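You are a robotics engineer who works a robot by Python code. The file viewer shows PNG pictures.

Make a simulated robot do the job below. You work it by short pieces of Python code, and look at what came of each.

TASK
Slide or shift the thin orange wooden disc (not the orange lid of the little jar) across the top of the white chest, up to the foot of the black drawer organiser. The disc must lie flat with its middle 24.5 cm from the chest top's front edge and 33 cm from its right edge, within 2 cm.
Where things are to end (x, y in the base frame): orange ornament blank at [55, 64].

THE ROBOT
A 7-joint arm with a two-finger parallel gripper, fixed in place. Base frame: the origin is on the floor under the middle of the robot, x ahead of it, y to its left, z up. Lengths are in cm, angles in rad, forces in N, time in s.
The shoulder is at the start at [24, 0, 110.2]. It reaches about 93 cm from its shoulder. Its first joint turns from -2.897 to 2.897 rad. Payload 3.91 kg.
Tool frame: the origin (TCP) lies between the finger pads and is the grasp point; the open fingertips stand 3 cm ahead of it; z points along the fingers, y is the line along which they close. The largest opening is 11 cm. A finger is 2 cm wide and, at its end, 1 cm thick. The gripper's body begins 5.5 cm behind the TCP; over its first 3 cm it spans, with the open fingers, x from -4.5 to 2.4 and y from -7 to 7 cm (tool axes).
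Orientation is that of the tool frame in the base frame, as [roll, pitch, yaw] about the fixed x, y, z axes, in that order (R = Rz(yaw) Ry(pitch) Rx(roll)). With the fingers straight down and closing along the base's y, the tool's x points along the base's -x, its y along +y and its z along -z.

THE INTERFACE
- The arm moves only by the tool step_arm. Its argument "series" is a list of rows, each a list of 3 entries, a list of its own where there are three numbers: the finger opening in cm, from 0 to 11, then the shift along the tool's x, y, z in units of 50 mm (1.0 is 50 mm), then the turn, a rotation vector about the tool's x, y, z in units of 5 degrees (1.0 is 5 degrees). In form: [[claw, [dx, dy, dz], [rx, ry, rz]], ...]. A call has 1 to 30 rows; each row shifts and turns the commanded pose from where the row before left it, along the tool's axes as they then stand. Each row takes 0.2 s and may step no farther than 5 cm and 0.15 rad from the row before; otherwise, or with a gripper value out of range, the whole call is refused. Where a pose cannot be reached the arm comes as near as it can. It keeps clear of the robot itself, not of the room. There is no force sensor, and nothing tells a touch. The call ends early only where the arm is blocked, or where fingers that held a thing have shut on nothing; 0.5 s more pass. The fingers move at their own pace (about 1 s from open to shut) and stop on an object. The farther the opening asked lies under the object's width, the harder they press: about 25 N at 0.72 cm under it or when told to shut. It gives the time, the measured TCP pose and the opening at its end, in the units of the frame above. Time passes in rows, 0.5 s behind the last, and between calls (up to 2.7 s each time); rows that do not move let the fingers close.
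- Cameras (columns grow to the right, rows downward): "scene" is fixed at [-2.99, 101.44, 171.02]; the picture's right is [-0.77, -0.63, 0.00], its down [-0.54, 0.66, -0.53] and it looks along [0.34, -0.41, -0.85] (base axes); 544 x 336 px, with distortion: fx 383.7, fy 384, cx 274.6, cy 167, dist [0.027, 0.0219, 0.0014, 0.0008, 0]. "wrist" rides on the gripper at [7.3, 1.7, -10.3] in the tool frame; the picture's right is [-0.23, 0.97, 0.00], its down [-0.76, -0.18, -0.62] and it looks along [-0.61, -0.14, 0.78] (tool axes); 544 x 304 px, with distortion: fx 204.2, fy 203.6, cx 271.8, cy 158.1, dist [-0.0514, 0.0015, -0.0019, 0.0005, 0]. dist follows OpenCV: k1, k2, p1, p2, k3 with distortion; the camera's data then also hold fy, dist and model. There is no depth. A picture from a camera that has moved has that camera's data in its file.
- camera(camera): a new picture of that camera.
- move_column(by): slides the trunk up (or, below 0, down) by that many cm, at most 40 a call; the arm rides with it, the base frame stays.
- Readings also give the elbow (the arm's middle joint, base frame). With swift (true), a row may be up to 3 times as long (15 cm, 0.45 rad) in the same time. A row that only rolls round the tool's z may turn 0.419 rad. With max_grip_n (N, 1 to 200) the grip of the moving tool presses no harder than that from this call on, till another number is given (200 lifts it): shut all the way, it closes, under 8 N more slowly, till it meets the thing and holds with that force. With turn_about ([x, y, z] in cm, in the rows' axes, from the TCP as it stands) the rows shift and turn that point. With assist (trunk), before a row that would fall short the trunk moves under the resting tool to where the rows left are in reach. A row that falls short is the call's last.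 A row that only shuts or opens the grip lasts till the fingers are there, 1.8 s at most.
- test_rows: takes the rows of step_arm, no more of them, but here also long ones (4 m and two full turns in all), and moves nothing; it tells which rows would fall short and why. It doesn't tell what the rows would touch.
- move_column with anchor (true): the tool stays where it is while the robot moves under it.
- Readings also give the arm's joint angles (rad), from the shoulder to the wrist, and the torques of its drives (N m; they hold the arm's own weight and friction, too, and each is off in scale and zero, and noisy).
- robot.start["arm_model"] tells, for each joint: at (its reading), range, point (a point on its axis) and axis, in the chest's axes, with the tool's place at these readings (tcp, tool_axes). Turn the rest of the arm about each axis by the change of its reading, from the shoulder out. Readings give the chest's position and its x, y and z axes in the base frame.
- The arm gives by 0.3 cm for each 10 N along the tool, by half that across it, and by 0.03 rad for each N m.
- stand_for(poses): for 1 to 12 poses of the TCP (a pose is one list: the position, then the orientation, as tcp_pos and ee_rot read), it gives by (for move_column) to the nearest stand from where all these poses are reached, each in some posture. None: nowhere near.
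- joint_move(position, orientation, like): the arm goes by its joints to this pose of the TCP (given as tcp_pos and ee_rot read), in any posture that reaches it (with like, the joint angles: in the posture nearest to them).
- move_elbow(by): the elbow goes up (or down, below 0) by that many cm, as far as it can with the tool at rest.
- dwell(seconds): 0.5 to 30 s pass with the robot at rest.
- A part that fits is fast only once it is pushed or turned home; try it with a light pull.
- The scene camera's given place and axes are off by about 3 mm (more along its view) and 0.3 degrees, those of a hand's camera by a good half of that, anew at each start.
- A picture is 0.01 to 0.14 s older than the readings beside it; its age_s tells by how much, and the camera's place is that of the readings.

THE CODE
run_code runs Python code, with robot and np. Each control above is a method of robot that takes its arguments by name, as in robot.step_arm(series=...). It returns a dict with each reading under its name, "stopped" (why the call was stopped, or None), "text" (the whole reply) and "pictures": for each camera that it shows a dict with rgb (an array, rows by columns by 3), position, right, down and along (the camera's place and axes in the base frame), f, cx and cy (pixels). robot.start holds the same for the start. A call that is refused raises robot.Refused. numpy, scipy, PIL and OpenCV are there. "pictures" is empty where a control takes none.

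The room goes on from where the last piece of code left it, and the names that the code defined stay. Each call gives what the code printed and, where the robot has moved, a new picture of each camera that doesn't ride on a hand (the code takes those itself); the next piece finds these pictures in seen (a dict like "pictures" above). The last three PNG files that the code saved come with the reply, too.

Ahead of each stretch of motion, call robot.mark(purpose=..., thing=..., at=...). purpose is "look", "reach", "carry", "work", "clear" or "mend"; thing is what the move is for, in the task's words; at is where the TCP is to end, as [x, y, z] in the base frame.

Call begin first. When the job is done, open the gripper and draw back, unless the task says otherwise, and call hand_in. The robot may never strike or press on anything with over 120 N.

Request:
begin()

```text
The code runs in /workdir/runs/start0.
t: 0.0
tcp_pos: [42.61, 35.51, 105.42]
ee_rot: [3.141, 0.0, -3.14]
opening: 11.01
joint angles: [-2.049, 1.52, 1.098, 2.059, -1.758, -2.011, -0.042]
joint torques: [0.68, 13.75, -8.25, 0.0, 0.17, 0.09, 0.06]
elbow: [10.16, 33.36, 110.11]
trunk travel left (down, up): [-61.7, 6.6]
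chest position: [13.99, 0.01, 110.17]
chest axes: [[1.0, 0.0004, 0.0], [-0.0004, 1.0, 0.0], [0.0, 0.0, 1.0]]
at 0 s; pictures: scene
```

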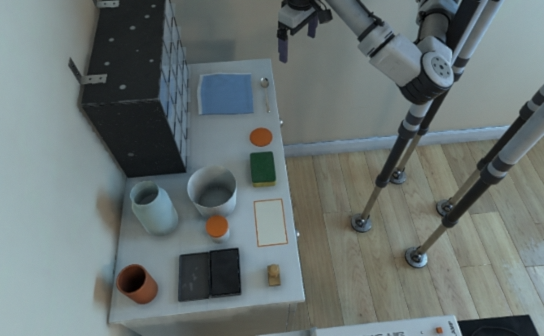

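```python
import cv2, json
from PIL import Image
print({k:(v if k not in('pictures',) else list(v)) for k,v in robot.start.items()})
s=robot.camera(camera='scene'); w=robot.camera(camera='wrist')
S=s['pictures']['scene']; W=w['pictures']['wrist']
print({k:v for k,v in S.items() if k!='rgb'}); print({k:v for k,v in W.items() if k!='rgb'})
def save(img,name,sc=3,box=None):
    if box: img=img[box[1]:box[3],box[0]:box[2]]
    Image.fromarray(cv2.resize(np.ascontiguousarray(img),None,fx=sc,fy=sc,interpolation=cv2.INTER_CUBIC)).save(name)
save(S['rgb'],'s.png',3); save(W['rgb'],'w.png',3); save(S['rgb'],'sz.png',7,(160,50,310,200))
```

```text
{'stopped': None, 'text': 't: 0.0\ntcp_pos: [42.61, 35.51, 105.42]\nee_rot: [3.141, 0.0, -3.14]\nopening: 11.01\njoint angles: [-2.049, 1.52, 1.098, 2.059, -1.758, -2.011, -0.042]\njoint torques: [0.68, 13.75, -8.25, 0.0, 0.17, 0.09, 0.06]\nelbow: [10.16, 33.36, 110.11]\ntrunk travel left (down, up): [-61.7, 6.6]\nchest position: [13.99, 0.01, 110.17]\nchest axes: [[1.0, 0.0004, 0.0], [-0.0004, 1.0, 0.0], [0.0, 0.0, 1.0]]', 't': 0.0, 'tcp_pos': [42.61, 35.51, 105.42], 'ee_rot': [3.141, 0.0, -3.14], 'opening': 11.01, 'joint angles': [-2.049, 1.52, 1.098, 2.059, -1.758, -2.011, -0.042], 'joint torques': [0.68, 13.75, -8.25, 0.0, 0.17, 0.09, 0.06], 'elbow': [10.16, 33.36, 110.11], 'trunk travel left (down, up)': [-61.7, 6.6], 'chest position': [13.99, 0.01, 110.17], 'chest axes': [[1.0, 0.0004, 0.0], [-0.0004, 1.0, 0.0], [0.0, 0.0, 1.0]], 'pictures': ['scene', 'wrist'], 'arm_model': {'at': [-2.04832, 1.51983, 1.09781, 2.05931, -1.7579, -2.0101, -0.04136], 'range': [[-2.86234, 2.86234], [-1.15192, 2.16421], [-2.56563, 2.56563], [0.03491, 2.56563], [-2.86234, 2.86234], [-2.00713, 2.00713], [-3.00197, 3.00197]], 'point': [[10.0, 0.0, 10.0],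 [10.0, 0.0, 0.0], [5.04, 9.58, -0.55], [-3.77, 33.45, -0.23], [6.5, 36.5, 5.27], [28.64, 35.6, 15.69], [28.64, 35.6, 8.69]], 'axis': [[0.0, 0.0, -1.0], [0.8881, 0.4597, 0.0], [-0.4591, 0.8869, -0.051], [0.4254, 0.169, -0.8891], [0.9042, -0.0367, 0.4256], [-0.0405, -0.9992, -0.0002], [0.0004, 0.0002, -1.0]], 'slides': [False, False, False, False, False, False, False], 'tcp': [28.65, 35.6, -4.81], 'tool_axes': [[-1.0, -0.0009, -0.0004], [-0.0009, 1.0, 0.0002], [0.0004, 0.0002, -1.0]]}}
{'position': array([ -2.99, 101.44, 171.02]), 'right': array([-0.7728, -0.6347,  0.    ]), 'down': array([-0.5387,  0.6559, -0.5288]), 'along': array([ 0.3356, -0.4086, -0.8488]), 'f': 383.7, 'cx': 274.6, 'cy': 167.0, 'fy': 384.0, 'dist': array([0.027 , 0.0219, 0.0014, 0.0008, 0.    ]), 'model': 'radial', 'age_s': 0.094}
{'position': array([ 35.51,  37.43, 115.64]), 'right': array([2.263e-01, 9.740e-01, 9.000e-04]), 'down': array([ 0.7615, -0.1775,  0.6234]), 'along': array([ 0.6074, -0.1405, -0.7819]), 'f': 204.2, 'cx': 271.8, 'cy': 158.1, 'fy': 203.6, 'dist': array([-0.0514,  0.0015, -0.0019,  0.0005,  0.    ]), 'model': 'radial', 'age_s': 0.025}
at 0 s; pictures: s.png, w.png, sz.png
```

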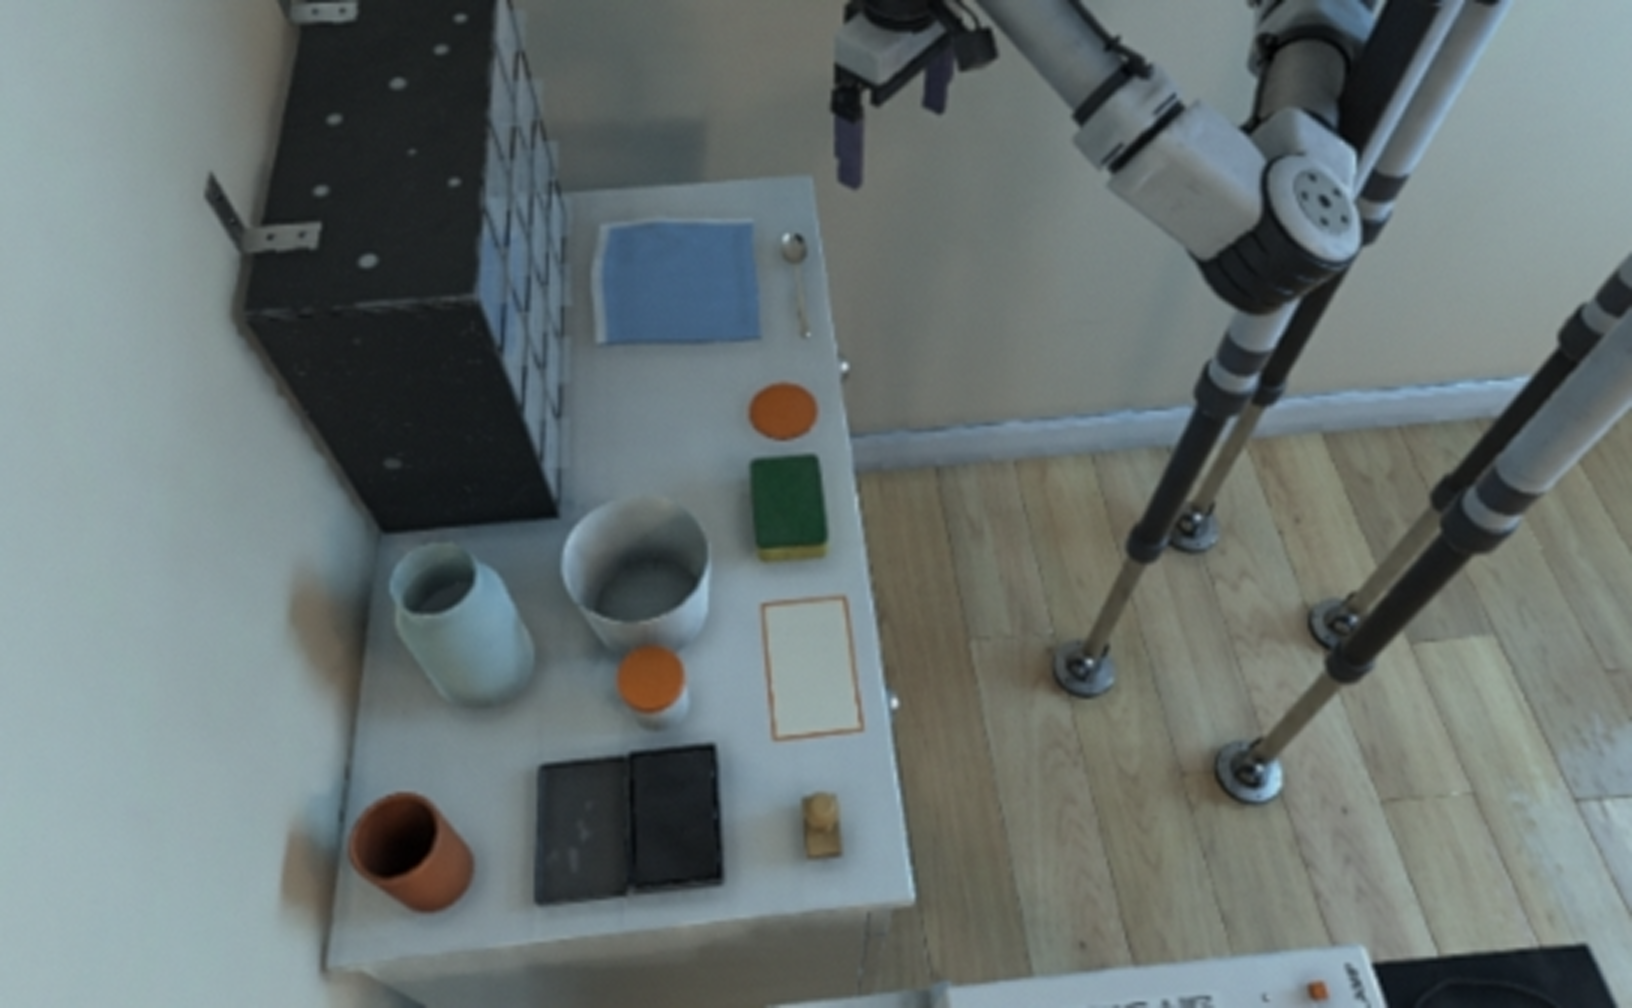

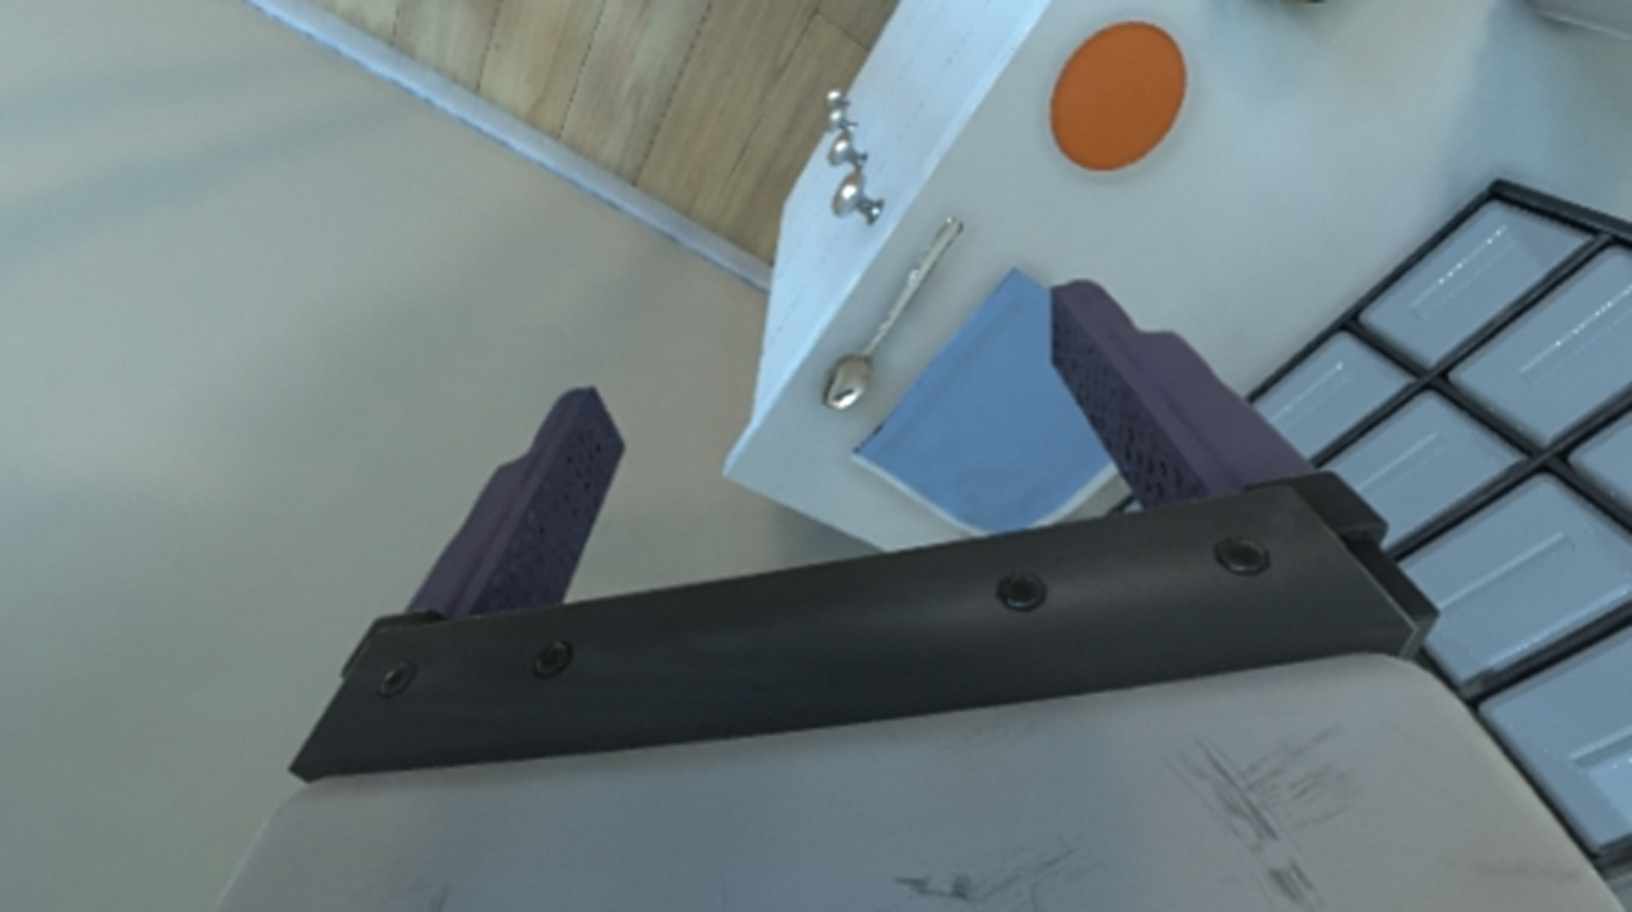

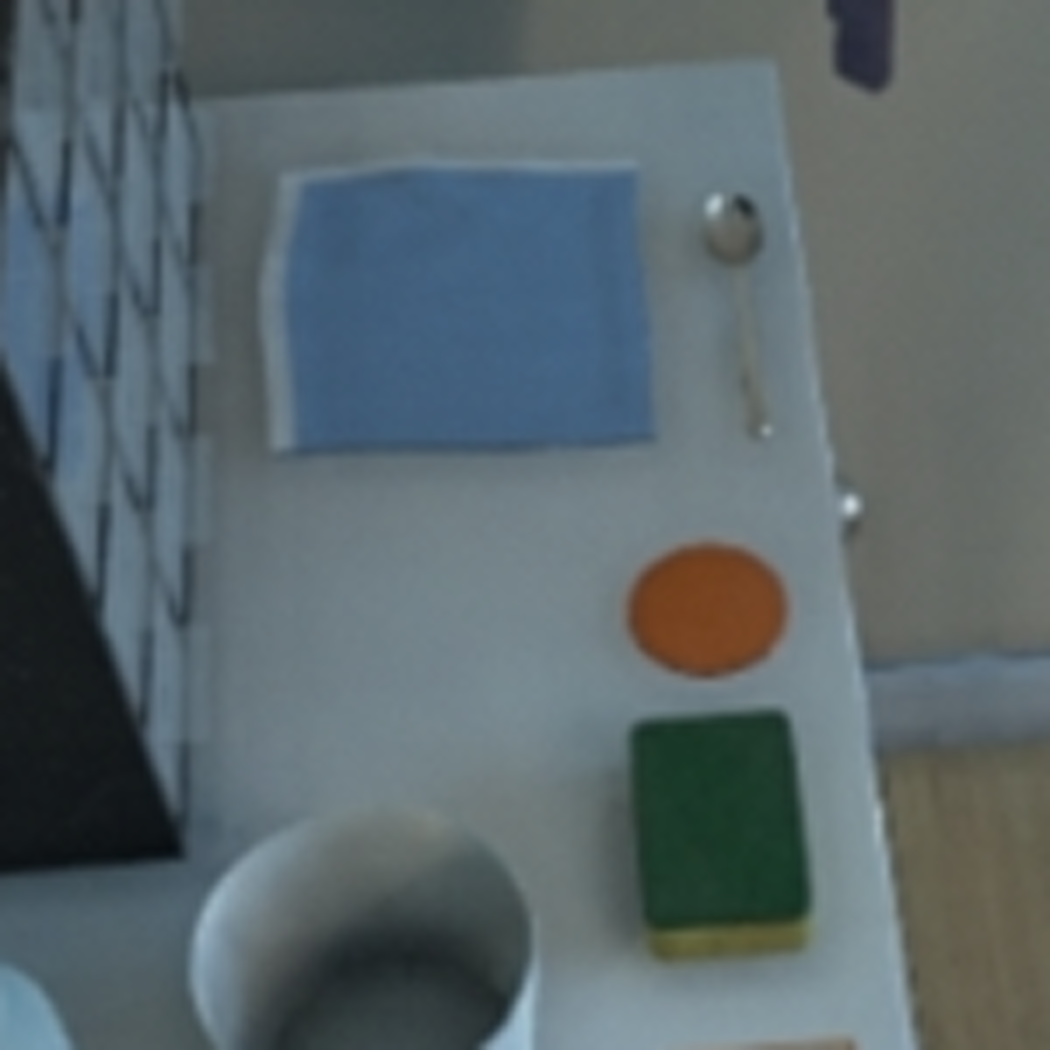

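```python
def KD(P): return np.array([[P['f'],0,P['cx']],[0,P['fy'],P['cy']],[0,0,1]]),np.array(P['dist'],float)
def RR(P): return np.array([P['right'],P['down'],P['along']],float)
def rays(P,uv):
    K,D=KD(P); n=cv2.undistortPointsIter(np.array(uv,float).reshape(-1,1,2),K,D,None,None,(3,100,1e-9)).reshape(-1,2)
    d=np.c_[n,np.ones(len(n))]@RR(P); return d/np.linalg.norm(d,axis=1)[:,None]
def onz(P,uv,z):
    d=rays(P,uv); p=np.array(P['position']); return p+d*((z-p[2])/d[:,2])[:,None]
def proj(P,X):
    K,D=KD(P); c=(np.array(X,float).reshape(-1,3)-P['position'])@RR(P).T
    return cv2.projectPoints(c,np.zeros(3),np.zeros(3),K,D)[0].reshape(-1,2)
def tri(obs):
    A=np.zeros((3,3));b=np.zeros(3);L=[]
    for P,uv in obs:
        d=rays(P,[uv])[0]; M=np.eye(3)-np.outer(d,d); A+=M;b+=M@P['position'];L.append((M,P['position']))
    x=np.linalg.solve(A,b); return x,[float(np.linalg.norm(M@(x-p))) for M,p in L]
def un(u,v,sc=3,o=(0,0)): return ((u+.5)/sc-.5+o[0],(v+.5)/sc-.5+o[1])
def disc_contour(P,seed,sc=6):
    im=cv2.resize(P['rgb'].astype(np.float32),None,fx=sc,fy=sc,interpolation=cv2.INTER_CUBIC)
    g=im[...,0]-im[...,2]
    su,sv=int(seed[0]*sc),int(seed[1]*sc)
    hi=np.median(g[sv-10:sv+10,su-10:su+10])
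    m=(g>hi/2-8).astype(np.uint8); n,l=cv2.connectedComponents(m); m=(l==l[sv,su]).astype(np.uint8)
    c=max(cv2.findContours(m,cv2.RETR_EXTERNAL,cv2.CHAIN_APPROX_NONE)[0],key=len).reshape(-1,2)
    return (c+.5)/sc-.5
def circ(p):
    A=np.c_[2*p[:,:2],np.ones(len(p))]; s=np.linalg.lstsq(A,(p[:,:2]**2).sum(1),rcond=None)[0]
    r=np.sqrt(s[2]+s[0]**2+s[1]**2); return s[:2],r,np.std(np.linalg.norm(p[:,:2]-s[:2],axis=1))
np.set_printoptions(precision=3,suppress=True)
cs=disc_contour(S,un(783,410)); cw=disc_contour(W,un(1118,96))
for z in np.arange(72,86,1.):
    print(z,circ(onz(S,cs,z)),circ(onz(W,cw,z)))
o=(160,50)
print('corner',tri([(S,un(775,60,7,o)),(W,un(725,471))]))
print('cloth1',tri([(S,un(655,438,7,o)),(W,un(1016,268))]))
print('cloth2',tri([(S,un(637,162,7,o)),(W,un(851,455))]))
print('org',tri([(S,un(184,856,7,o)),(W,un(1497,180))]))
print('spoon',tri([(S,un(732,228,7,o)),(W,un(847,381))]))
```

```text
72.0 (array([46.907, 47.728]), np.float64(3.5524774369217234), np.float64(0.033138816834425176)) (array([44.421, 54.682]), np.float64(4.087071239022976), np.float64(0.017953431199736164))
73.0 (array([46.403, 48.27 ]), np.float64(3.5166010741978546), np.float64(0.03280414892052464)) (array([44.217, 54.287]), np.float64(3.9934169943146394), np.float64(0.017542032684618777))
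74.0 (array([45.899, 48.812]), np.float64(3.4807247114740276), np.float64(0.032469481006624334)) (array([44.013, 53.891]), np.float64(3.8997627496084846), np.float64(0.01713063416950109))
75.0 (array([45.395, 49.355]), np.float64(3.44484834874932), np.float64(0.032134813092724104)) (array([43.809, 53.496]), np.float64(3.8061085049004912), np.float64(0.01671923565438323))
76.0 (array([44.891, 49.897]), np.float64(3.4089719860266383), np.float64(0.03180014517882349)) (array([43.604, 53.101]), np.float64(3.7124542601932156), np.float64(0.016307837139265847))
77.0 (array([44.388, 50.44 ]), np.float64(3.3730956233025426), np.float64(0.031465477264923124)) (array([43.4  , 52.705]), np.float64(3.6188000154866504), np.float64(0.01589643862414813))
78.0 (array([43.884, 50.982]), np.float64(3.33721926057869), np.float64(0.03113080935102268)) (array([43.196, 52.31 ]), np.float64(3.525145770779562), np.float64(0.01548504010903058))
79.0 (array([43.38 , 51.525]), np.float64(3.3013428978552266), np.float64(0.03079614143712199)) (array([42.992, 51.915]), np.float64(3.4314915260732333), np.float64(0.015073641593912836))
80.0 (array([42.876, 52.067]), np.float64(3.2654665351305634), np.float64(0.030461473523221753)) (array([42.788, 51.519]), np.float64(3.337837281364662), np.float64(0.014662243078795137))
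81.0 (array([42.372, 52.61 ]), np.float64(3.229590172406491), np.float64(0.030126805609321756)) (array([42.583, 51.124]), np.float64(3.244183036657299), np.float64(0.014250844563677647))
82.0 (array([41.868, 53.152]), np.float64(3.1937138096823174), np.float64(0.029792137695420766)) (array([42.379, 50.729]), np.float64(3.1505287919497365), np.float64(0.013839446048559937))
83.0 (array([41.364, 53.694]), np.float64(3.157837446959407), np.float64(0.02945746978152061)) (array([42.175, 50.333]), np.float64(3.0568745472430714), np.float64(0.013428047533442402))
84.0 (array([40.86 , 54.237]), np.float64(3.1219610842341625), np.float64(0.02912280186761988)) (array([41.971, 49.938]), np.float64(2.9632203025361616), np.float64(0.013016649018324814))
85.0 (array([40.356, 54.779]), np.float64(3.0860847215109226), np.float64(0.02878813395371948)) (array([41.767, 49.543]), np.float64(2.869566057828666), np.float64(0.012605250503207177))
corner (array([62.377, 24.033, 78.755]), [0.17314038767653062, 0.17314038767651596])
cloth1 (array([50.882, 46.192, 79.494]), [0.06808995997840765, 0.06808995997838856])
cloth2 (array([62.791, 33.793, 79.106]), [0.16182522407574537, 0.16182522407574296])
org (array([51.278, 74.301, 79.514]), [0.006276283228243926, 0.006276283228253175])
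spoon (array([55.98 , 34.827, 80.033]), [0.1319823070227571, 0.1319823070227637])
at 0 s; pictures: none, as the robot has not moved
```

```python
zt=79.15
FR=onz(S,[un(775,60,7,o)],zt)[0]; FL=onz(S,[un(914,903)],zt)[0]; BL=onz(S,[un(328,968)],zt)[0]; BR=onz(S,[un(200,100,7,o)],zt)[0]
print(FR,FL,BL,BR)
e=(FL-FR); print(np.linalg.norm(e), np.degrees(np.arctan2(e[1],e[0])), np.linalg.norm(BL-FL),np.degrees(np.arctan2(*(BL-FL)[1::-1])),np.degrees(np.arctan2(*(BR-FR)[1::-1])))
print(onz(W,[un(725,471),un(1050,3),un(886,551)],zt))
a=e/np.linalg.norm(e); b=np.array([a[1],-a[0],0])
def ch(p): d=np.array([p[0],p[1],zt])-FR; return np.array([d@a,d@b])
print('goal',ch([55,64]),'disc',ch([43,51.75]),'org',ch([51.28,74.3]), 'goal by words',FR+33*a+24.5*b)
def ortho(P,z,name,ar=(-5,65),br=(-8,42),k=18,marks=[]):
    A,B=np.meshgrid(np.arange(ar[1],ar[0],-1/k),np.arange(br[1],br[0],-1/k))
    X=FR+A[...,None]*a+B[...,None]*b; X[...,2]=z
    uv=proj(P,X.reshape(-1,3)).reshape(*A.shape,2).astype(np.float32)
    im=cv2.remap(P['rgb'],uv[...,0],uv[...,1],cv2.INTER_CUBIC)
    for m,r in marks:
        c=ch(m); cv2.circle(im,(int((ar[1]-c[0])*k),int((br[1]-c[1])*k)),int(r*k),(255,0,0),1)
    Image.fromarray(im).save(name)
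ortho(S,zt,'os.png',marks=[([55,64],3.3)]); ortho(W,zt,'ow.png',marks=[([55,64],3.3)])
# organiser top corner
for z in (105,110,115,118,120): print(z,ch(onz(S,[un(478,297)],z)[0]))
for z in (86,88,90,92): print('cup',z,[ch(p) for p in onz(S,[un(563,565),un(711,555),un(645,497),un(635,621)],z)])
save(W['rgb'],'wz.png',12,(335,0,410,70))
```

```text
[62.308 24.275 79.15 ] [ 4.984 80.929 79.15 ] [ 36.041 112.189  79.15 ] [81.962 44.043 79.15 ]
80.59612173437382 135.3373408554133 44.06537849271206 45.186859149594014 45.16531278616948
[[61.878 24.216 79.15 ]
 [37.985 48.449 79.15 ]
 [73.211 34.752 79.15 ]]
goal [33.122 23.117] disc [33.046  5.969] org [43.008 27.828] goal by words [56.059 64.898 79.15 ]
105 [38.851 28.982]
110 [43.534 27.467]
115 [48.217 25.953]
118 [51.027 25.044]
120 [52.9   24.438]
cup 86 [array([51.921, 26.037]), array([52.257, 13.623]), array([45.869, 19.05 ]), array([57.777, 20.109])]
cup 88 [array([53.068, 25.636]), array([53.397, 13.513]), array([47.159, 18.813]), array([58.787, 19.847])]
cup 90 [array([54.215, 25.235]), array([54.536, 13.404]), array([48.448, 18.576]), array([59.796, 19.585])]
cup 92 [array([55.362, 24.834]), array([55.675, 13.295]), array([49.738, 18.339]), array([60.805, 19.324])]
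at 0 s; pictures: os.png, ow.png, wz.png
```

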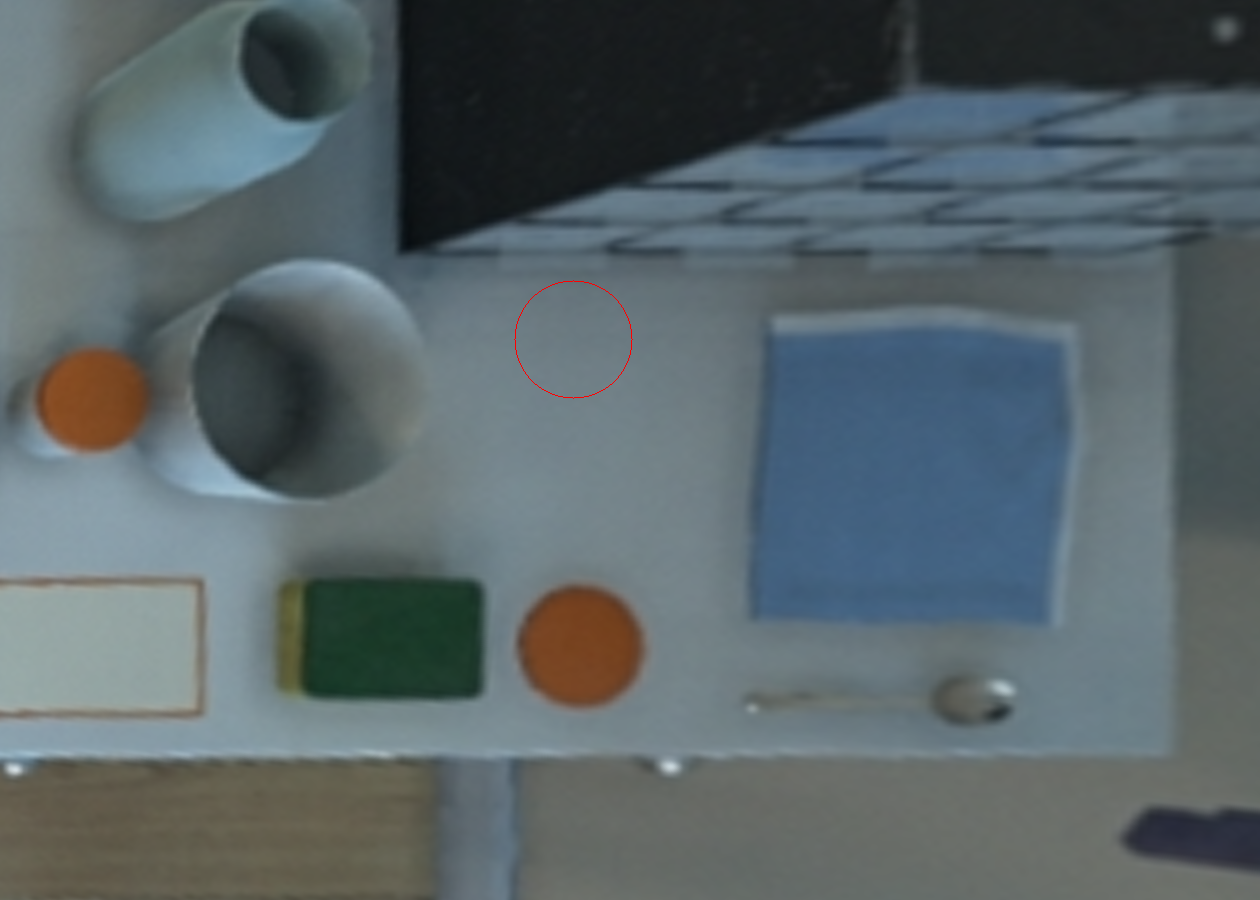

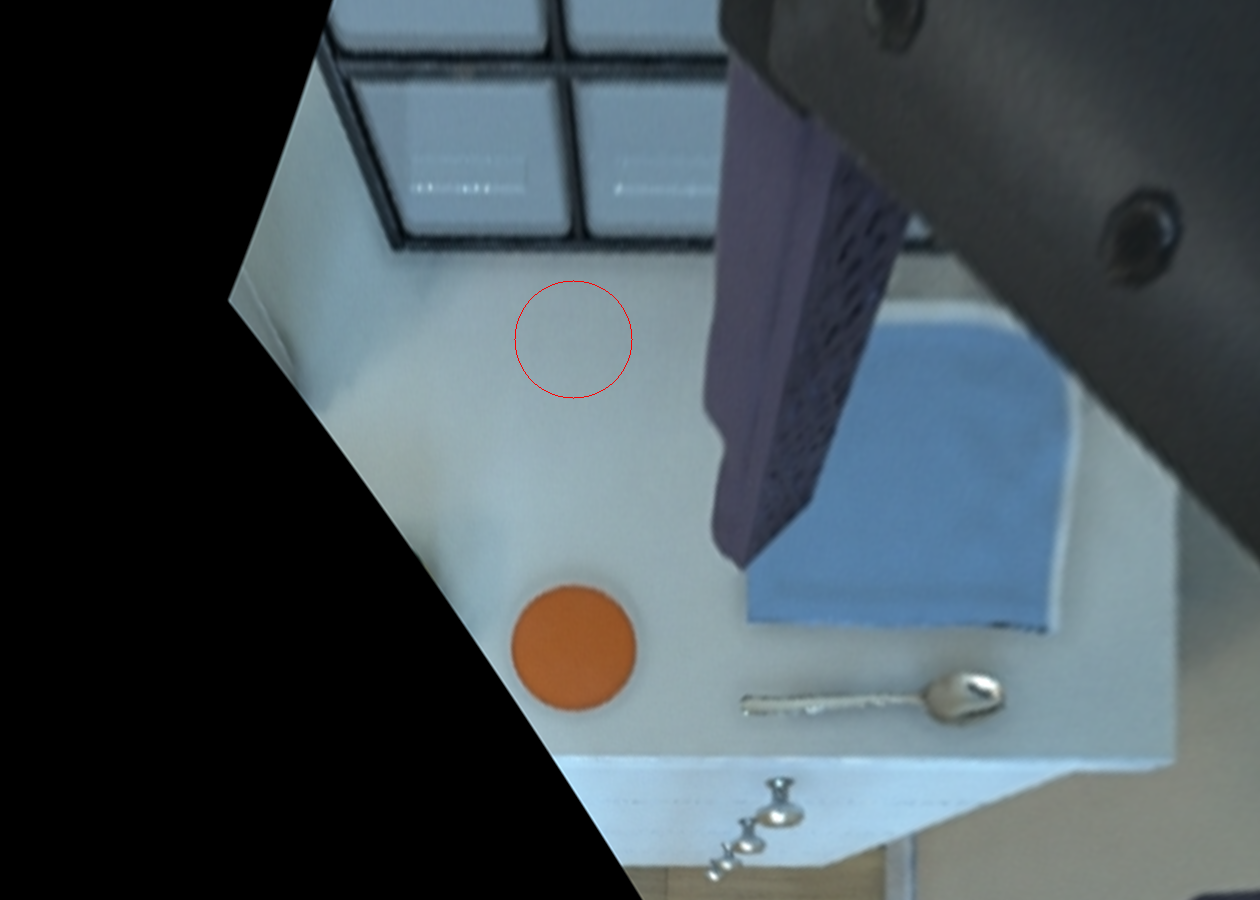

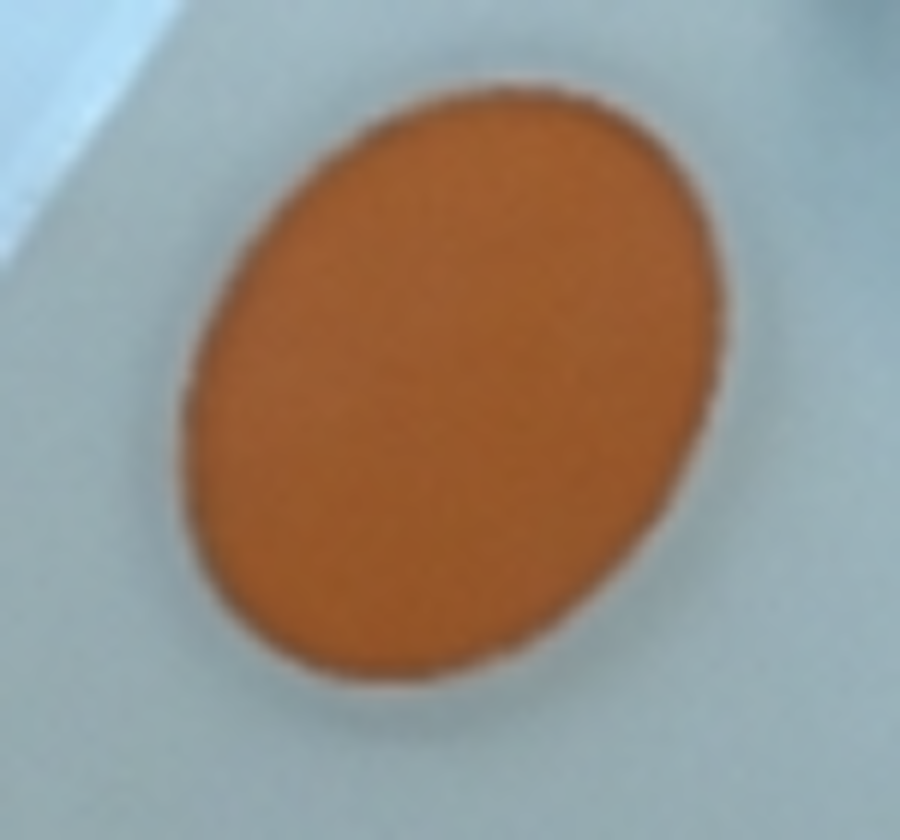

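```python
from scipy.spatial.transform import Rotation as Rot
def Rof(r): return Rot.from_euler('xyz',r['ee_rot'])
def rows_from(p,R,poses):
    out=[];p=np.array(p,float)
    for g,q,Q in poses:
        out.append([float(g),(R.inv().apply(np.array(q)-p)/5).tolist(),(np.degrees((R.inv()*Q).as_rotvec())/5).tolist()]); p=np.array(q,float);R=Q
    return out
def ease(t): return t*t*(3-2*t)
ang=np.radians(45.1); bb=np.array([np.cos(ang),np.sin(ang),0]); aa=np.array([-bb[1],bb[0],0])
Rp=Rot.from_matrix(np.c_[-bb,aa,[0,0,-1]])
D0=np.array([42.95,51.75,0])
hov=D0-4.9*bb; hov[2]=85.6
p0=np.array(robot.start['tcp_pos']); R0=Rof(robot.start)
N=11; dr=(R0.inv()*Rp).as_rotvec()
poses=[(11+(3-11)*min(1,(i/N)*1.4),p0+(hov-p0)*ease(i/N),R0*Rot.from_rotvec(dr*ease(i/N))) for i in range(1,N+1)]
rows1=rows_from(p0,R0,poses)
low=hov.copy(); low[2]=82.3
ext=[(3,low,Rp)]+[(3,low+bb*d,Rp) for d in (4,8,12,16,19.5)]+[(3,low+bb*16+[0,0,2],Rp),(3,low+bb*8+[0,0,12],Rp)]
print(hov); print(robot.test_rows(series=rows_from(p0,R0,poses+ext))['text'])
```

```text
[39.491 48.279 85.6  ]
would fall short: row 1, 2, 3, 4, 5, 6, 7, 8, 9, 10, 11, 12, 13 (row 1: the arm would meet the robot's body; short by 0.5 cm and 0.017 rad; another posture of the arm reaches the last pose; with assist the robot looks for a place from which the rows are in reach)
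at 0 s; pictures: scene
```

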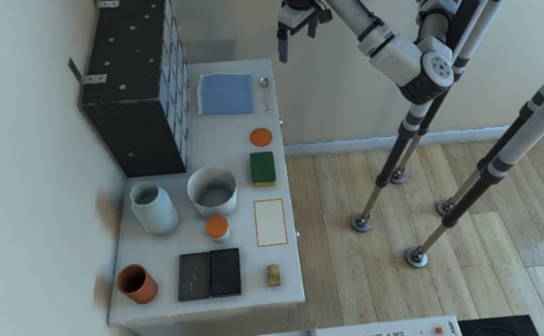

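```python
AM=robot.start['arm_model']; CH=np.array(robot.start['chest position'])
def fk(q,dz=0):
    T=np.eye(4); pts=[]
    for i in range(7):
        p=np.array(AM['point'][i]); ax=np.array(AM['axis'][i]); pts.append((T@np.r_[p,1])[:3]+CH+[0,0,dz])
        R=Rot.from_rotvec(ax/np.linalg.norm(ax)*(q[i]-AM['at'][i])).as_matrix(); M=np.eye(4);M[:3,:3]=R;M[:3,3]=p-R@p; T=T@M
    return (T@np.r_[AM['tcp'],1])[:3]+CH+[0,0,dz],T[:3,:3]@np.array(AM['tool_axes']).T,np.array(pts)
def t(name,poses): print(name,':',robot.test_rows(series=rows_from(p0,R0,poses))['text'])
t('zero',[(11,p0,R0)])
t('noturn',[(3,p0+(hov-p0)*ease(i/N),R0) for i in range(1,N+1)])
t('down',[(3,p0+[0,0,-2*i],R0) for i in range(1,8)])
t('y',[(3,p0+[0,2*i,0],R0) for i in range(1,8)])
t('noturn then turn',[(3,p0+(hov-p0)*ease(i/N),R0) for i in range(1,N+1)]+[(3,hov,R0*Rot.from_rotvec(dr*i/6)) for i in range(1,7)]+ext)
eul=Rp.as_euler('xyz').tolist()
print(robot.stand_for(poses=[hov.tolist()+eul,low.tolist()+eul,(low+19.5*bb).tolist()+eul])['text'])
```

```text
zero : every row is in reach
noturn : would fall short: row 1, 2, 3, 4, 5, 6, 7, 8, 9, 10, 11 (row 1: the arm would meet the robot's body; short by 0.5 cm and 0.0 rad; another posture of the arm reaches the last pose; with assist the robot looks for a place from which the rows are in reach)
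down : would fall short: row 1, 2, 3, 4, 5, 6, 7 (row 1: the arm would meet the robot's body; short by 2.0 cm and 0.0 rad; another posture of the arm reaches the last pose; with assist the robot looks for a place from which the rows are in reach)
y : every row is in reach
noturn then turn : would fall short: row 1, 2, 3, 4, 5, 6, 7, 8, 9, 10, 11, 12, 13, 14, 15, 16, 17, 18, 19 (row 1: the arm would meet the robot's body; short by 0.5 cm and 0.0 rad; another posture of the arm reaches the last pose; with assist the robot looks for a place from which the rows are in reach)
by: -10.0
at 0 s; pictures: scene
```

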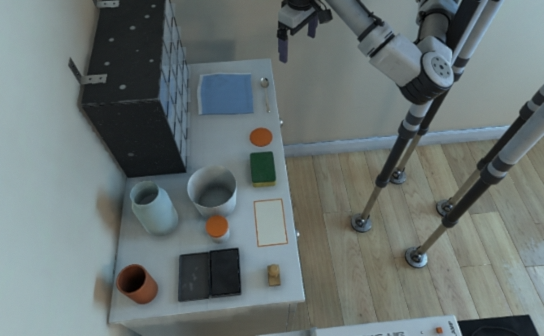

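```python
def bez(P,t):
    P=[np.array(x,float) for x in P]
    while len(P)>1: P=[(1-t)*u+t*v for u,v in zip(P,P[1:])]
    return P[0]
def path(ctrl,N=12,t0=0.0):
    return [(11+(3-11)*min(1,(i/N)*1.4),bez(ctrl,ease(i/N)),R0*Rot.from_rotvec(dr*ease(max(0,(i/N-t0)/(1-t0))))) for i in range(1,N+1)]
for nm,c in dict(A=[p0,p0+[0,10,0],hov+[0,0,14],hov],B=[p0,p0+[0,13,0],hov+[2,2,20],hov],C=[p0,p0+[0,8,0],p0+[0,15,0],hov+[0,0,10],hov]).items():
    t(nm,path(c)+ext)
t('y then down',[(3,p0+[0,4*i,0],R0) for i in range(1,4)]+[(3,p0+[0,12,-3*i],R0) for i in range(1,9)])
t('y then -x',[(3,p0+[0,4*i,0],R0) for i in range(1,4)]+[(3,p0+[-i,12,0],R0) for i in range(1,9)])
t('level to above',[(3,p0+(hov-p0)*[1,1,0]*i/8,R0*Rot.from_rotvec(dr*i/8)) for i in range(1,9)])
```

```text
A : would fall short: row 11, 12, 13 (row 11: the arm would meet the robot's body; short by 1.9 cm and 0.035 rad; another posture of the arm reaches the last pose; with assist the robot looks for a place from which the rows are in reach)
B : would fall short: row 11, 12, 13 (row 11: the arm would meet the robot's body; short by 1.0 cm and 0.017 rad; another posture of the arm reaches the last pose; with assist the robot looks for a place from which the rows are in reach)
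C : would fall short: row 11, 12, 13 (row 11: the arm would meet the robot's body; short by 1.8 cm and 0.035 rad; another posture of the arm reaches the last pose; with assist the robot looks for a place from which the rows are in reach)
y then down : every row is in reach
y then -x : would fall short: row 6, 7, 8, 9, 10, 11 (row 6: the arm would meet the robot's body; short by 0.8 cm and 0.0 rad; another posture of the arm reaches the last pose; with assist the robot looks for a place from which the rows are in reach)
level to above : would fall short: row 1, 2 (row 1: the arm would meet the robot's body; short by 1.6 cm and 0.105 rad; another posture of the arm reaches the last pose; with assist the robot looks for a place from which the rows are in reach)
at 0 s; pictures: scene
```

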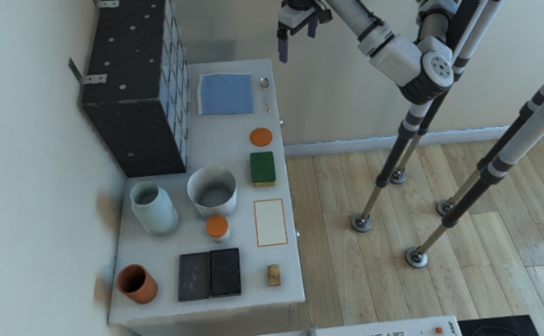

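```python
for dz in (6,8,10,12,14,16):
    U=np.array([0,0,dz]); h=hov+U; ex=[(g,q+U,Q) for g,q,Q in ext]
    H=p0[2]-h[2]
    for nm,c in dict(S=[p0,h],A=[p0,p0+[0,8,0],h+[0,0,H*.6],h],B=[p0,p0+[0,10,0],h]).items():
        t(f'{dz} {nm}',path(c,10)+ex)
```

```text
6 S : would fall short: row 1, 2, 3, 4, 5, 6, 7, 8, 9, 10, 11, 12 (row 1: the arm would meet the robot's body; short by 0.5 cm and 0.017 rad; another posture of the arm reaches the last pose; with assist the robot looks for a place from which the rows are in reach)
6 A : would fall short: row 7, 8, 9, 10, 11 (row 7: the arm would meet the robot's body; short by 2.8 cm and 0.105 rad; another posture of the arm reaches the last pose; with assist the robot looks for a place from which the rows are in reach)
6 B : would fall short: row 9, 10, 11 (row 9: the arm would meet the robot's body; short by 0.8 cm and 0.017 rad; another posture of the arm reaches the last pose; with assist the robot looks for a place from which the rows are in reach)
8 S : would fall short: row 1, 2, 3, 4, 5, 6, 7, 8, 9, 10, 11, 12 (row 1: the arm would meet the robot's body; short by 0.5 cm and 0.017 rad; another posture of the arm reaches the last pose; with assist the robot looks for a place from which the rows are in reach)
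8 A : would fall short: row 7, 8, 9, 10, 11 (row 7: the arm would meet the robot's body; short by 1.6 cm and 0.07 rad; another posture of the arm reaches the last pose; with assist the robot looks for a place from which the rows are in reach)
8 B : would fall short: row 9, 10, 11 (row 9: the arm would meet the robot's body; short by 0.7 cm and 0.017 rad; another posture of the arm reaches the last pose; with assist the robot looks for a place from which the rows are in reach)
10 S : would fall short: row 1, 2, 3, 4, 5, 6, 7, 8, 9, 10, 11, 12 (row 1: the arm would meet the robot's body; short by 0.5 cm and 0.017 rad; another posture of the arm reaches the last pose; with assist the robot looks for a place from which the rows are in reach)
10 A : would fall short: row 7, 8, 9, 10, 11 (row 7: the arm would meet the robot's body; short by 1.0 cm and 0.052 rad; another posture of the arm reaches the last pose; with assist the robot looks for a place from which the rows are in reach)
10 B : would fall short: row 9, 10, 11 (row 9: the arm would meet the robot's body; short by 0.5 cm and 0.017 rad; another posture of the arm reaches the last pose; with assist the robot looks for a place from which the rows are in reach)
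12 S : would fall short: row 1, 2, 3, 4, 5, 6, 7, 8, 9, 10, 11, 12 (row 1: the arm would meet the robot's body; short by 0.4 cm and 0.017 rad; another posture of the arm reaches the last pose; with assist the robot looks for a place from which the rows are in reach)
12 A : would fall short: row 8, 9, 10, 11 (row 8: the arm would meet the robot's body; short by 1.4 cm and 0.087 rad; another posture of the arm reaches the last pose; with assist the robot looks for a place from which the rows are in reach)
12 B : would fall short: row 10, 11 (row 10: the arm would meet the robot's body; short by 0.5 cm and 0.017 rad; another posture of the arm reaches the last pose; with assist the robot looks for a place from which the rows are in reach)
14 S : would fall short: row 1, 2, 3, 4, 5, 6, 7, 8, 9, 10, 11, 12 (row 1: the arm would meet the robot's body; short by 0.4 cm and 0.017 rad; another posture of the arm reaches the last pose; with assist the robot looks for a place from which the rows are in reach)
14 A : would fall short: row 8, 9, 10, 11 (row 8: the arm would meet the robot's body; short by 0.4 cm and 0.035 rad; another posture of the arm reaches the last pose; with assist the robot looks for a place from which the rows are in reach)
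14 B : would fall short: row 10, 11 (row 10: the arm would meet the robot's body; short by 0.3 cm and 0.017 rad; another posture of the arm reaches the last pose; with assist the robot looks for a place from which the rows are in reach)
16 S : would fall short: row 1, 2, 3, 4, 5, 6, 7, 8, 9, 10, 11, 12 (row 1: the arm would meet the robot's body; short by 0.4 cm and 0.017 rad; another posture of the arm reaches the last pose; with assist the robot looks for a place from which the rows are in reach)
16 A : would fall short: row 11 (row 11: the arm would meet the robot's body; short by 3.3 cm and 0.0 rad; another posture of the arm reaches the last pose; with assist the robot looks for a place from which the rows are in reach)
16 B : would fall short: row 11 (row 11: the arm would meet the robot's body; short by 3.3 cm and 0.0 rad; another posture of the arm reaches the last pose; with assist the robot looks for a place from which the rows are in reach)
at 0 s; pictures: scene
```

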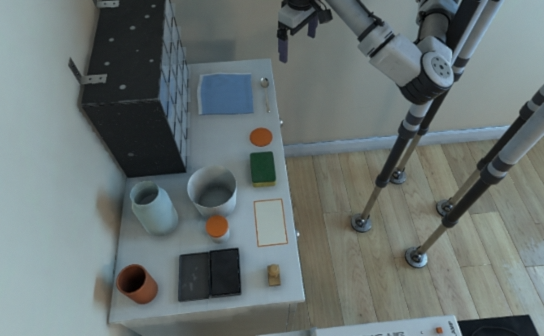

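```python
def Rt(deg): return Rot.from_rotvec(aa*np.radians(deg))*Rp   # wrist leans toward the organiser
print(Rt(6).apply([0,0,1]))
EDGE=np.array([-1,0,3.])
def pose_edge(e,deg,g=3.0): return (g,np.array(e)-Rt(deg).apply(EDGE),Rt(deg))
e0=D0-3.9*bb
def path2(ctrl,R1,N=12):
    d=(R0.inv()*R1).as_rotvec()
    return [(11+(3-11)*min(1,(i/N)*1.4),bez(ctrl,ease(i/N)),R0*Rot.from_rotvec(d*ease(i/N))) for i in range(1,N+1)]
for deg in (3,4,5,6,8):
    h=pose_edge(e0+[0,0,82.5],deg)
    ex=[pose_edge(e0+[0,0,z],deg) for z in (81,80,79)]+[pose_edge(e0+bb*19.3*s+[0,0,79.2],deg*(1-s)) for s in np.linspace(.1,1,10)]
    for nm,c in dict(A=[p0,p0+[0,8,0],h[1]+[0,0,12],h[1]],A2=[p0,p0+[0,7,-3],h[1]+[0,0,9],h[1]],B=[p0,p0+[0,12,-3],h[1]]).items():
        t(f'{deg} {nm}',path2(c,h[2])+ex)
```

```text
[-0.074 -0.074 -0.995]
3 A : would fall short: row 13, 14, 15 (row 13: the arm would meet the robot's body; short by 1.0 cm and 0.0 rad; another posture of the arm reaches the last pose; with assist the robot looks for a place from which the rows are in reach)
3 A2 : would fall short: row 13, 14, 15 (row 13: the arm would meet the robot's body; short by 1.1 cm and 0.0 rad; another posture of the arm reaches the last pose; with assist the robot looks for a place from which the rows are in reach)
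3 B : would fall short: row 13, 14, 15 (row 13: the arm would meet the robot's body; short by 1.3 cm and 0.0 rad; another posture of the arm reaches the last pose; with assist the robot looks for a place from which the rows are in reach)
4 A : would fall short: row 14, 15 (row 14: the arm would meet the robot's body; short by 0.8 cm and 0.0 rad; another posture of the arm reaches the last pose; with assist the robot looks for a place from which the rows are in reach)
4 A2 : would fall short: row 14 (row 14: the arm would meet the robot's body; short by 0.9 cm and 0.0 rad; another posture of the arm reaches the last pose; with assist the robot looks for a place from which the rows are in reach)
4 B : would fall short: row 14, 15 (row 14: the arm would meet the robot's body; short by 0.8 cm and 0.0 rad; another posture of the arm reaches the last pose; with assist the robot looks for a place from which the rows are in reach)
5 A : every row is in reach
5 A2 : every row is in reach
5 B : every row is in reach
6 A : every row is in reach
6 A2 : every row is in reach
6 B : every row is in reach
8 A : every row is in reach
8 A2 : every row is in reach
8 B : every row is in reach
at 0 s; pictures: scene
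```

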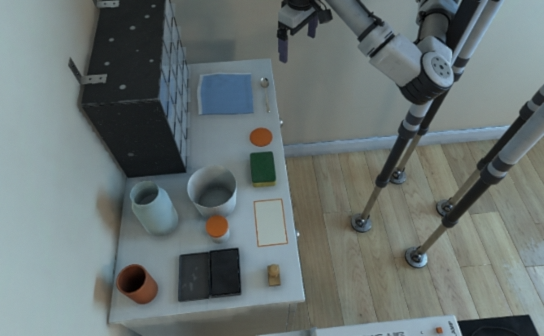

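```python
h=pose_edge(e0+[0,0,82.3],6)
robot.mark(purpose='reach',thing='thin orange wooden disc',at=[round(float(x),1) for x in h[1]])
r1=robot.step_arm(series=rows_from(p0,R0,path2([p0,p0+[0,7,-3],h[1]+[0,0,9],h[1]],h[2])))
print(h[1],h[2].as_euler('xyz')); print(r1['text'])
w=robot.camera(camera='wrist'); W1=w['pictures']['wrist']; print(w['text'])
S1=robot.camera(camera='scene')['pictures']['scene']
save(W1['rgb'],'w.png',3); save(S1['rgb'],'sz.png',6,(170,40,340,200))
```

```text
[39.716 48.505 85.388] [-3.142 -0.105 -2.354]
t: 2.9
tcp_pos: [39.66, 48.55, 85.31]
ee_rot: [-3.14, -0.103, -2.352]
opening: 3.0
joint angles: [-2.063, 1.222, 1.365, 1.686, -1.278, -1.901, -0.347]
joint torques: [1.03, 15.6, -9.4, 3.02, -0.1, -0.07, 0.08]
elbow: [10.78, 31.66, 98.6]
joints allow a turn about the tool's z of: [0.0, -2.618]
trunk travel left (down, up): [-61.7, 6.6]
chest position: [13.99, 0.0, 110.14]
chest axes: [[1.0, 0.0, 0.0], [0.0, 1.0, 0.0], [0.0, 0.0, 1.0]]
taken
at 3 s; pictures: scene, w.png, sz.png
```

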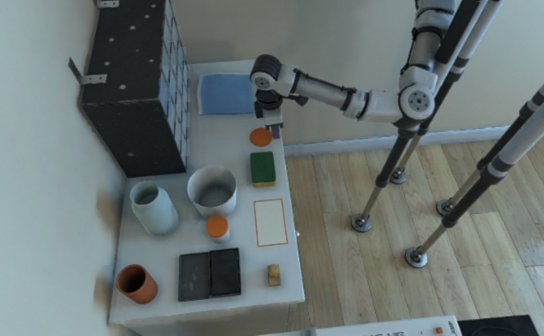

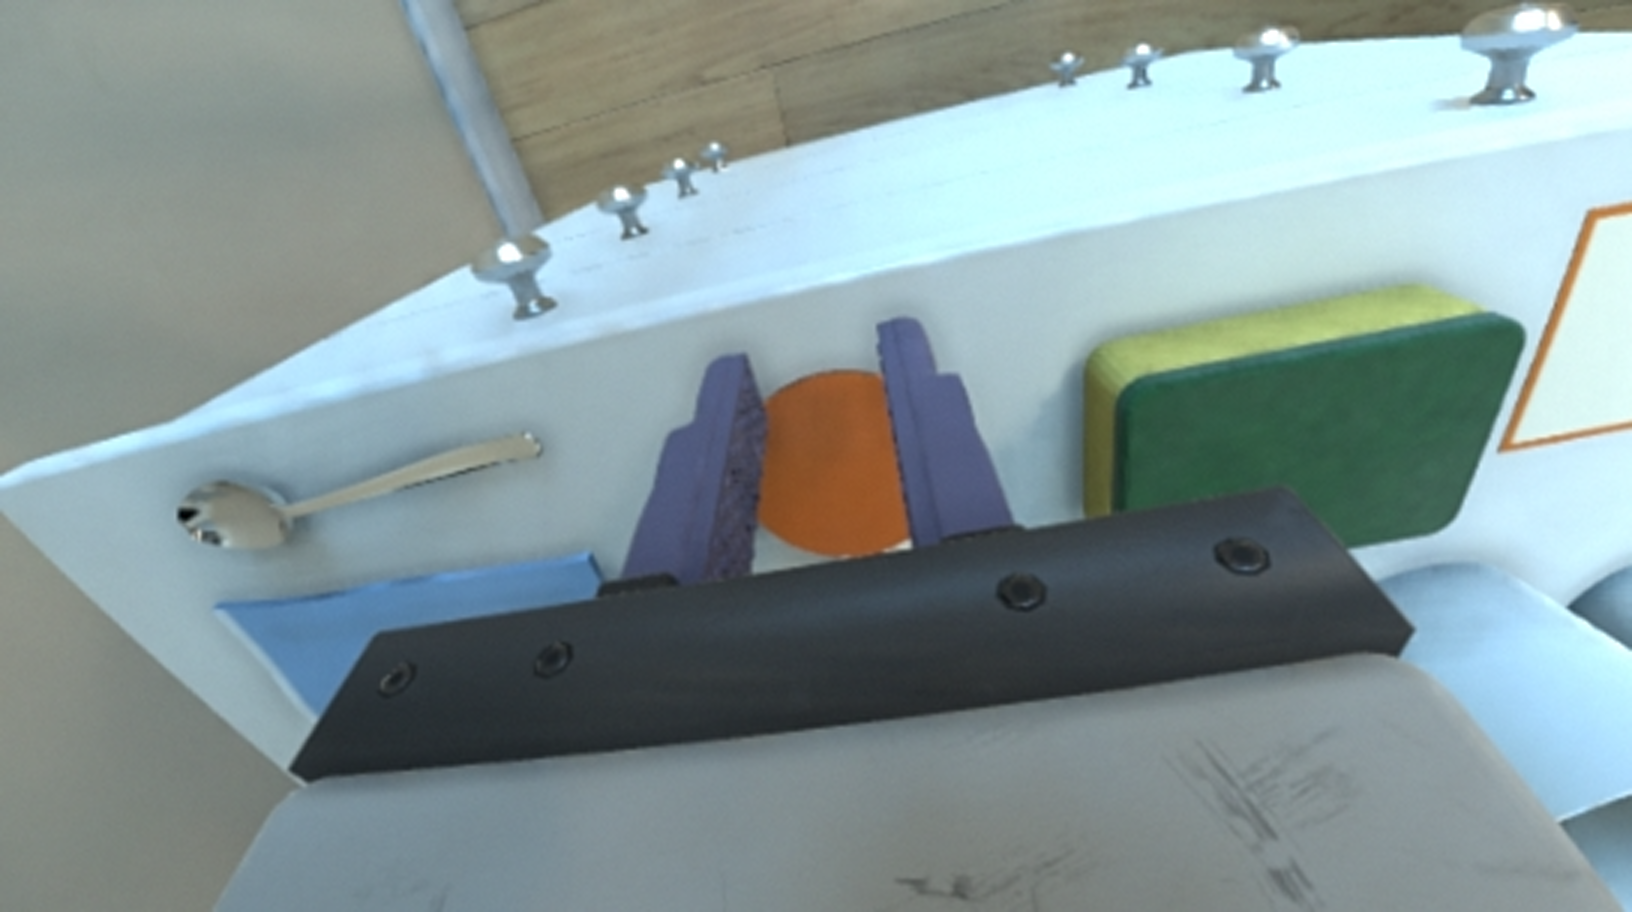

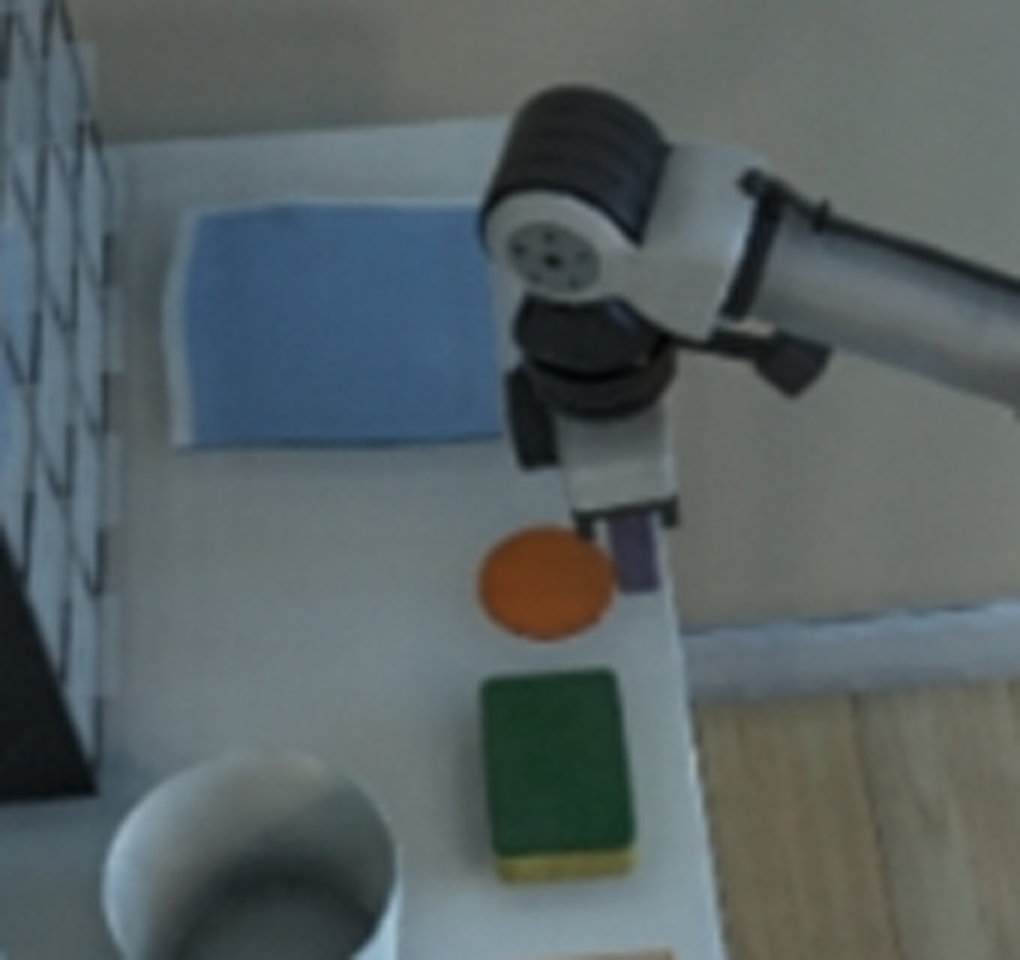

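```python
from scipy.optimize import least_squares
c1=disc_contour(W1,un(830,460))
u3=(c1+.5)*3-.5
near=c1[(u3[:,0]>775)&(u3[:,0]<872)&(u3[:,1]<410)]; far=c1[(u3[:,0]>768)&(u3[:,0]<898)&(u3[:,1]>520)]
for z in np.arange(78.6,80.5,.2):
    c,r,sd=circ(onz(W,cw,z)); 
    dn=np.linalg.norm(onz(W1,near,z)[:,:2]-c,axis=1).mean()-r; df=np.linalg.norm(onz(W1,far,z)[:,:2]-c,axis=1).mean()-r
    print(round(z,1),c,round(r,3),'|',*circ(onz(W1,np.r_[near,far],z))[:2],'near',round(dn,3),'far',round(df,3))
print('corner',tri([(W,un(725,471)),(W1,un(-8,490))]))
print('cloth1',tri([(W,un(1016,268)),(W1,un(591,552))]))
print('cloth2',tri([(W,un(851,455)),(W1,un(214,606))]))
print('card',tri([(S,un(762,603)),(W1,un(1500,452))]),tri([(S,un(847,596)),(W1,un(1589,210))]))
R1=Rof(r1); p1=np.array(r1['tcp_pos'])
tips=np.array([[x,y,3] for x in(-1,1) for y in (-2.5,-1.5,1.5,2.5)])
sc=10;box=(220,95,325,195)
im=cv2.resize(W1['rgb'][box[1]:box[3],box[0]:box[2]],None,fx=sc,fy=sc,interpolation=cv2.INTER_CUBIC)
for u in proj(W1,p1+R1.apply(tips)): cv2.circle(im,tuple(((u-box[:2]+.5)*sc).astype(int).tolist()),4,(255,0,0),-1)
Image.fromarray(im).save('wz.png')
sc=16;box=(245,110,295,155)
im=cv2.resize(S1['rgb'][box[1]:box[3],box[0]:box[2]],None,fx=sc,fy=sc,interpolation=cv2.INTER_CUBIC)
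for u in proj(S1,p1+R1.apply(tips)): cv2.circle(im,tuple(((u-box[:2]+.5)*sc).astype(int).tolist()),4,(255,0,0),-1)
Image.fromarray(im).save('sz.png')
ortho(W1,zt,'ow.png')
```

```text
78.6 [43.073 52.073] 3.469 | [43.333 52.165] 3.748611101225688 near 0.04 far 0.535
78.8 [43.033 51.994] 3.45 | [43.229 52.092] 3.706277830743372 near 0.055 far 0.46
79.0 [42.992 51.915] 3.431 | [43.124 52.018] 3.6639445602611147 near 0.071 far 0.385
79.2 [42.951 51.836] 3.413 | [43.019 51.945] 3.6216112897791697 near 0.087 far 0.31
79.4 [42.91  51.757] 3.394 | [42.915 51.871] 3.5792780192959603 near 0.104 far 0.236
79.6 [42.869 51.678] 3.375 | [42.81  51.798] 3.536944748813819 near 0.122 far 0.163
79.8 [42.828 51.598] 3.357 | [42.706 51.725] 3.494611478331029 near 0.14 far 0.09
80.0 [42.788 51.519] 3.338 | [42.601 51.651] 3.4522782078490137 near 0.159 far 0.017
80.2 [42.747 51.44 ] 3.319 | [42.496 51.578] 3.40994493736707 near 0.179 far -0.055
80.4 [42.706 51.361] 3.3 | [42.392 51.504] 3.3676116668835796 near 0.2 far -0.127
corner (array([61.587, 24.43 , 79.63 ]), [0.06584538296949001, 0.06584538296950555])
cloth1 (array([50.722, 46.061, 79.593]), [0.09198215925826174, 0.09198215925825164])
cloth2 (array([61.663, 33.887, 80.306]), [0.05028593139777799, 0.05028593139778524])
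card (array([30.567, 69.173, 79.837]), [0.1134657158382269, 0.11346571583820997]) (array([25.21 , 63.798, 79.769]), [0.13027819964949378, 0.13027819964949117])
at 3 s; pictures: wz.png, sz.png, ow.png
```

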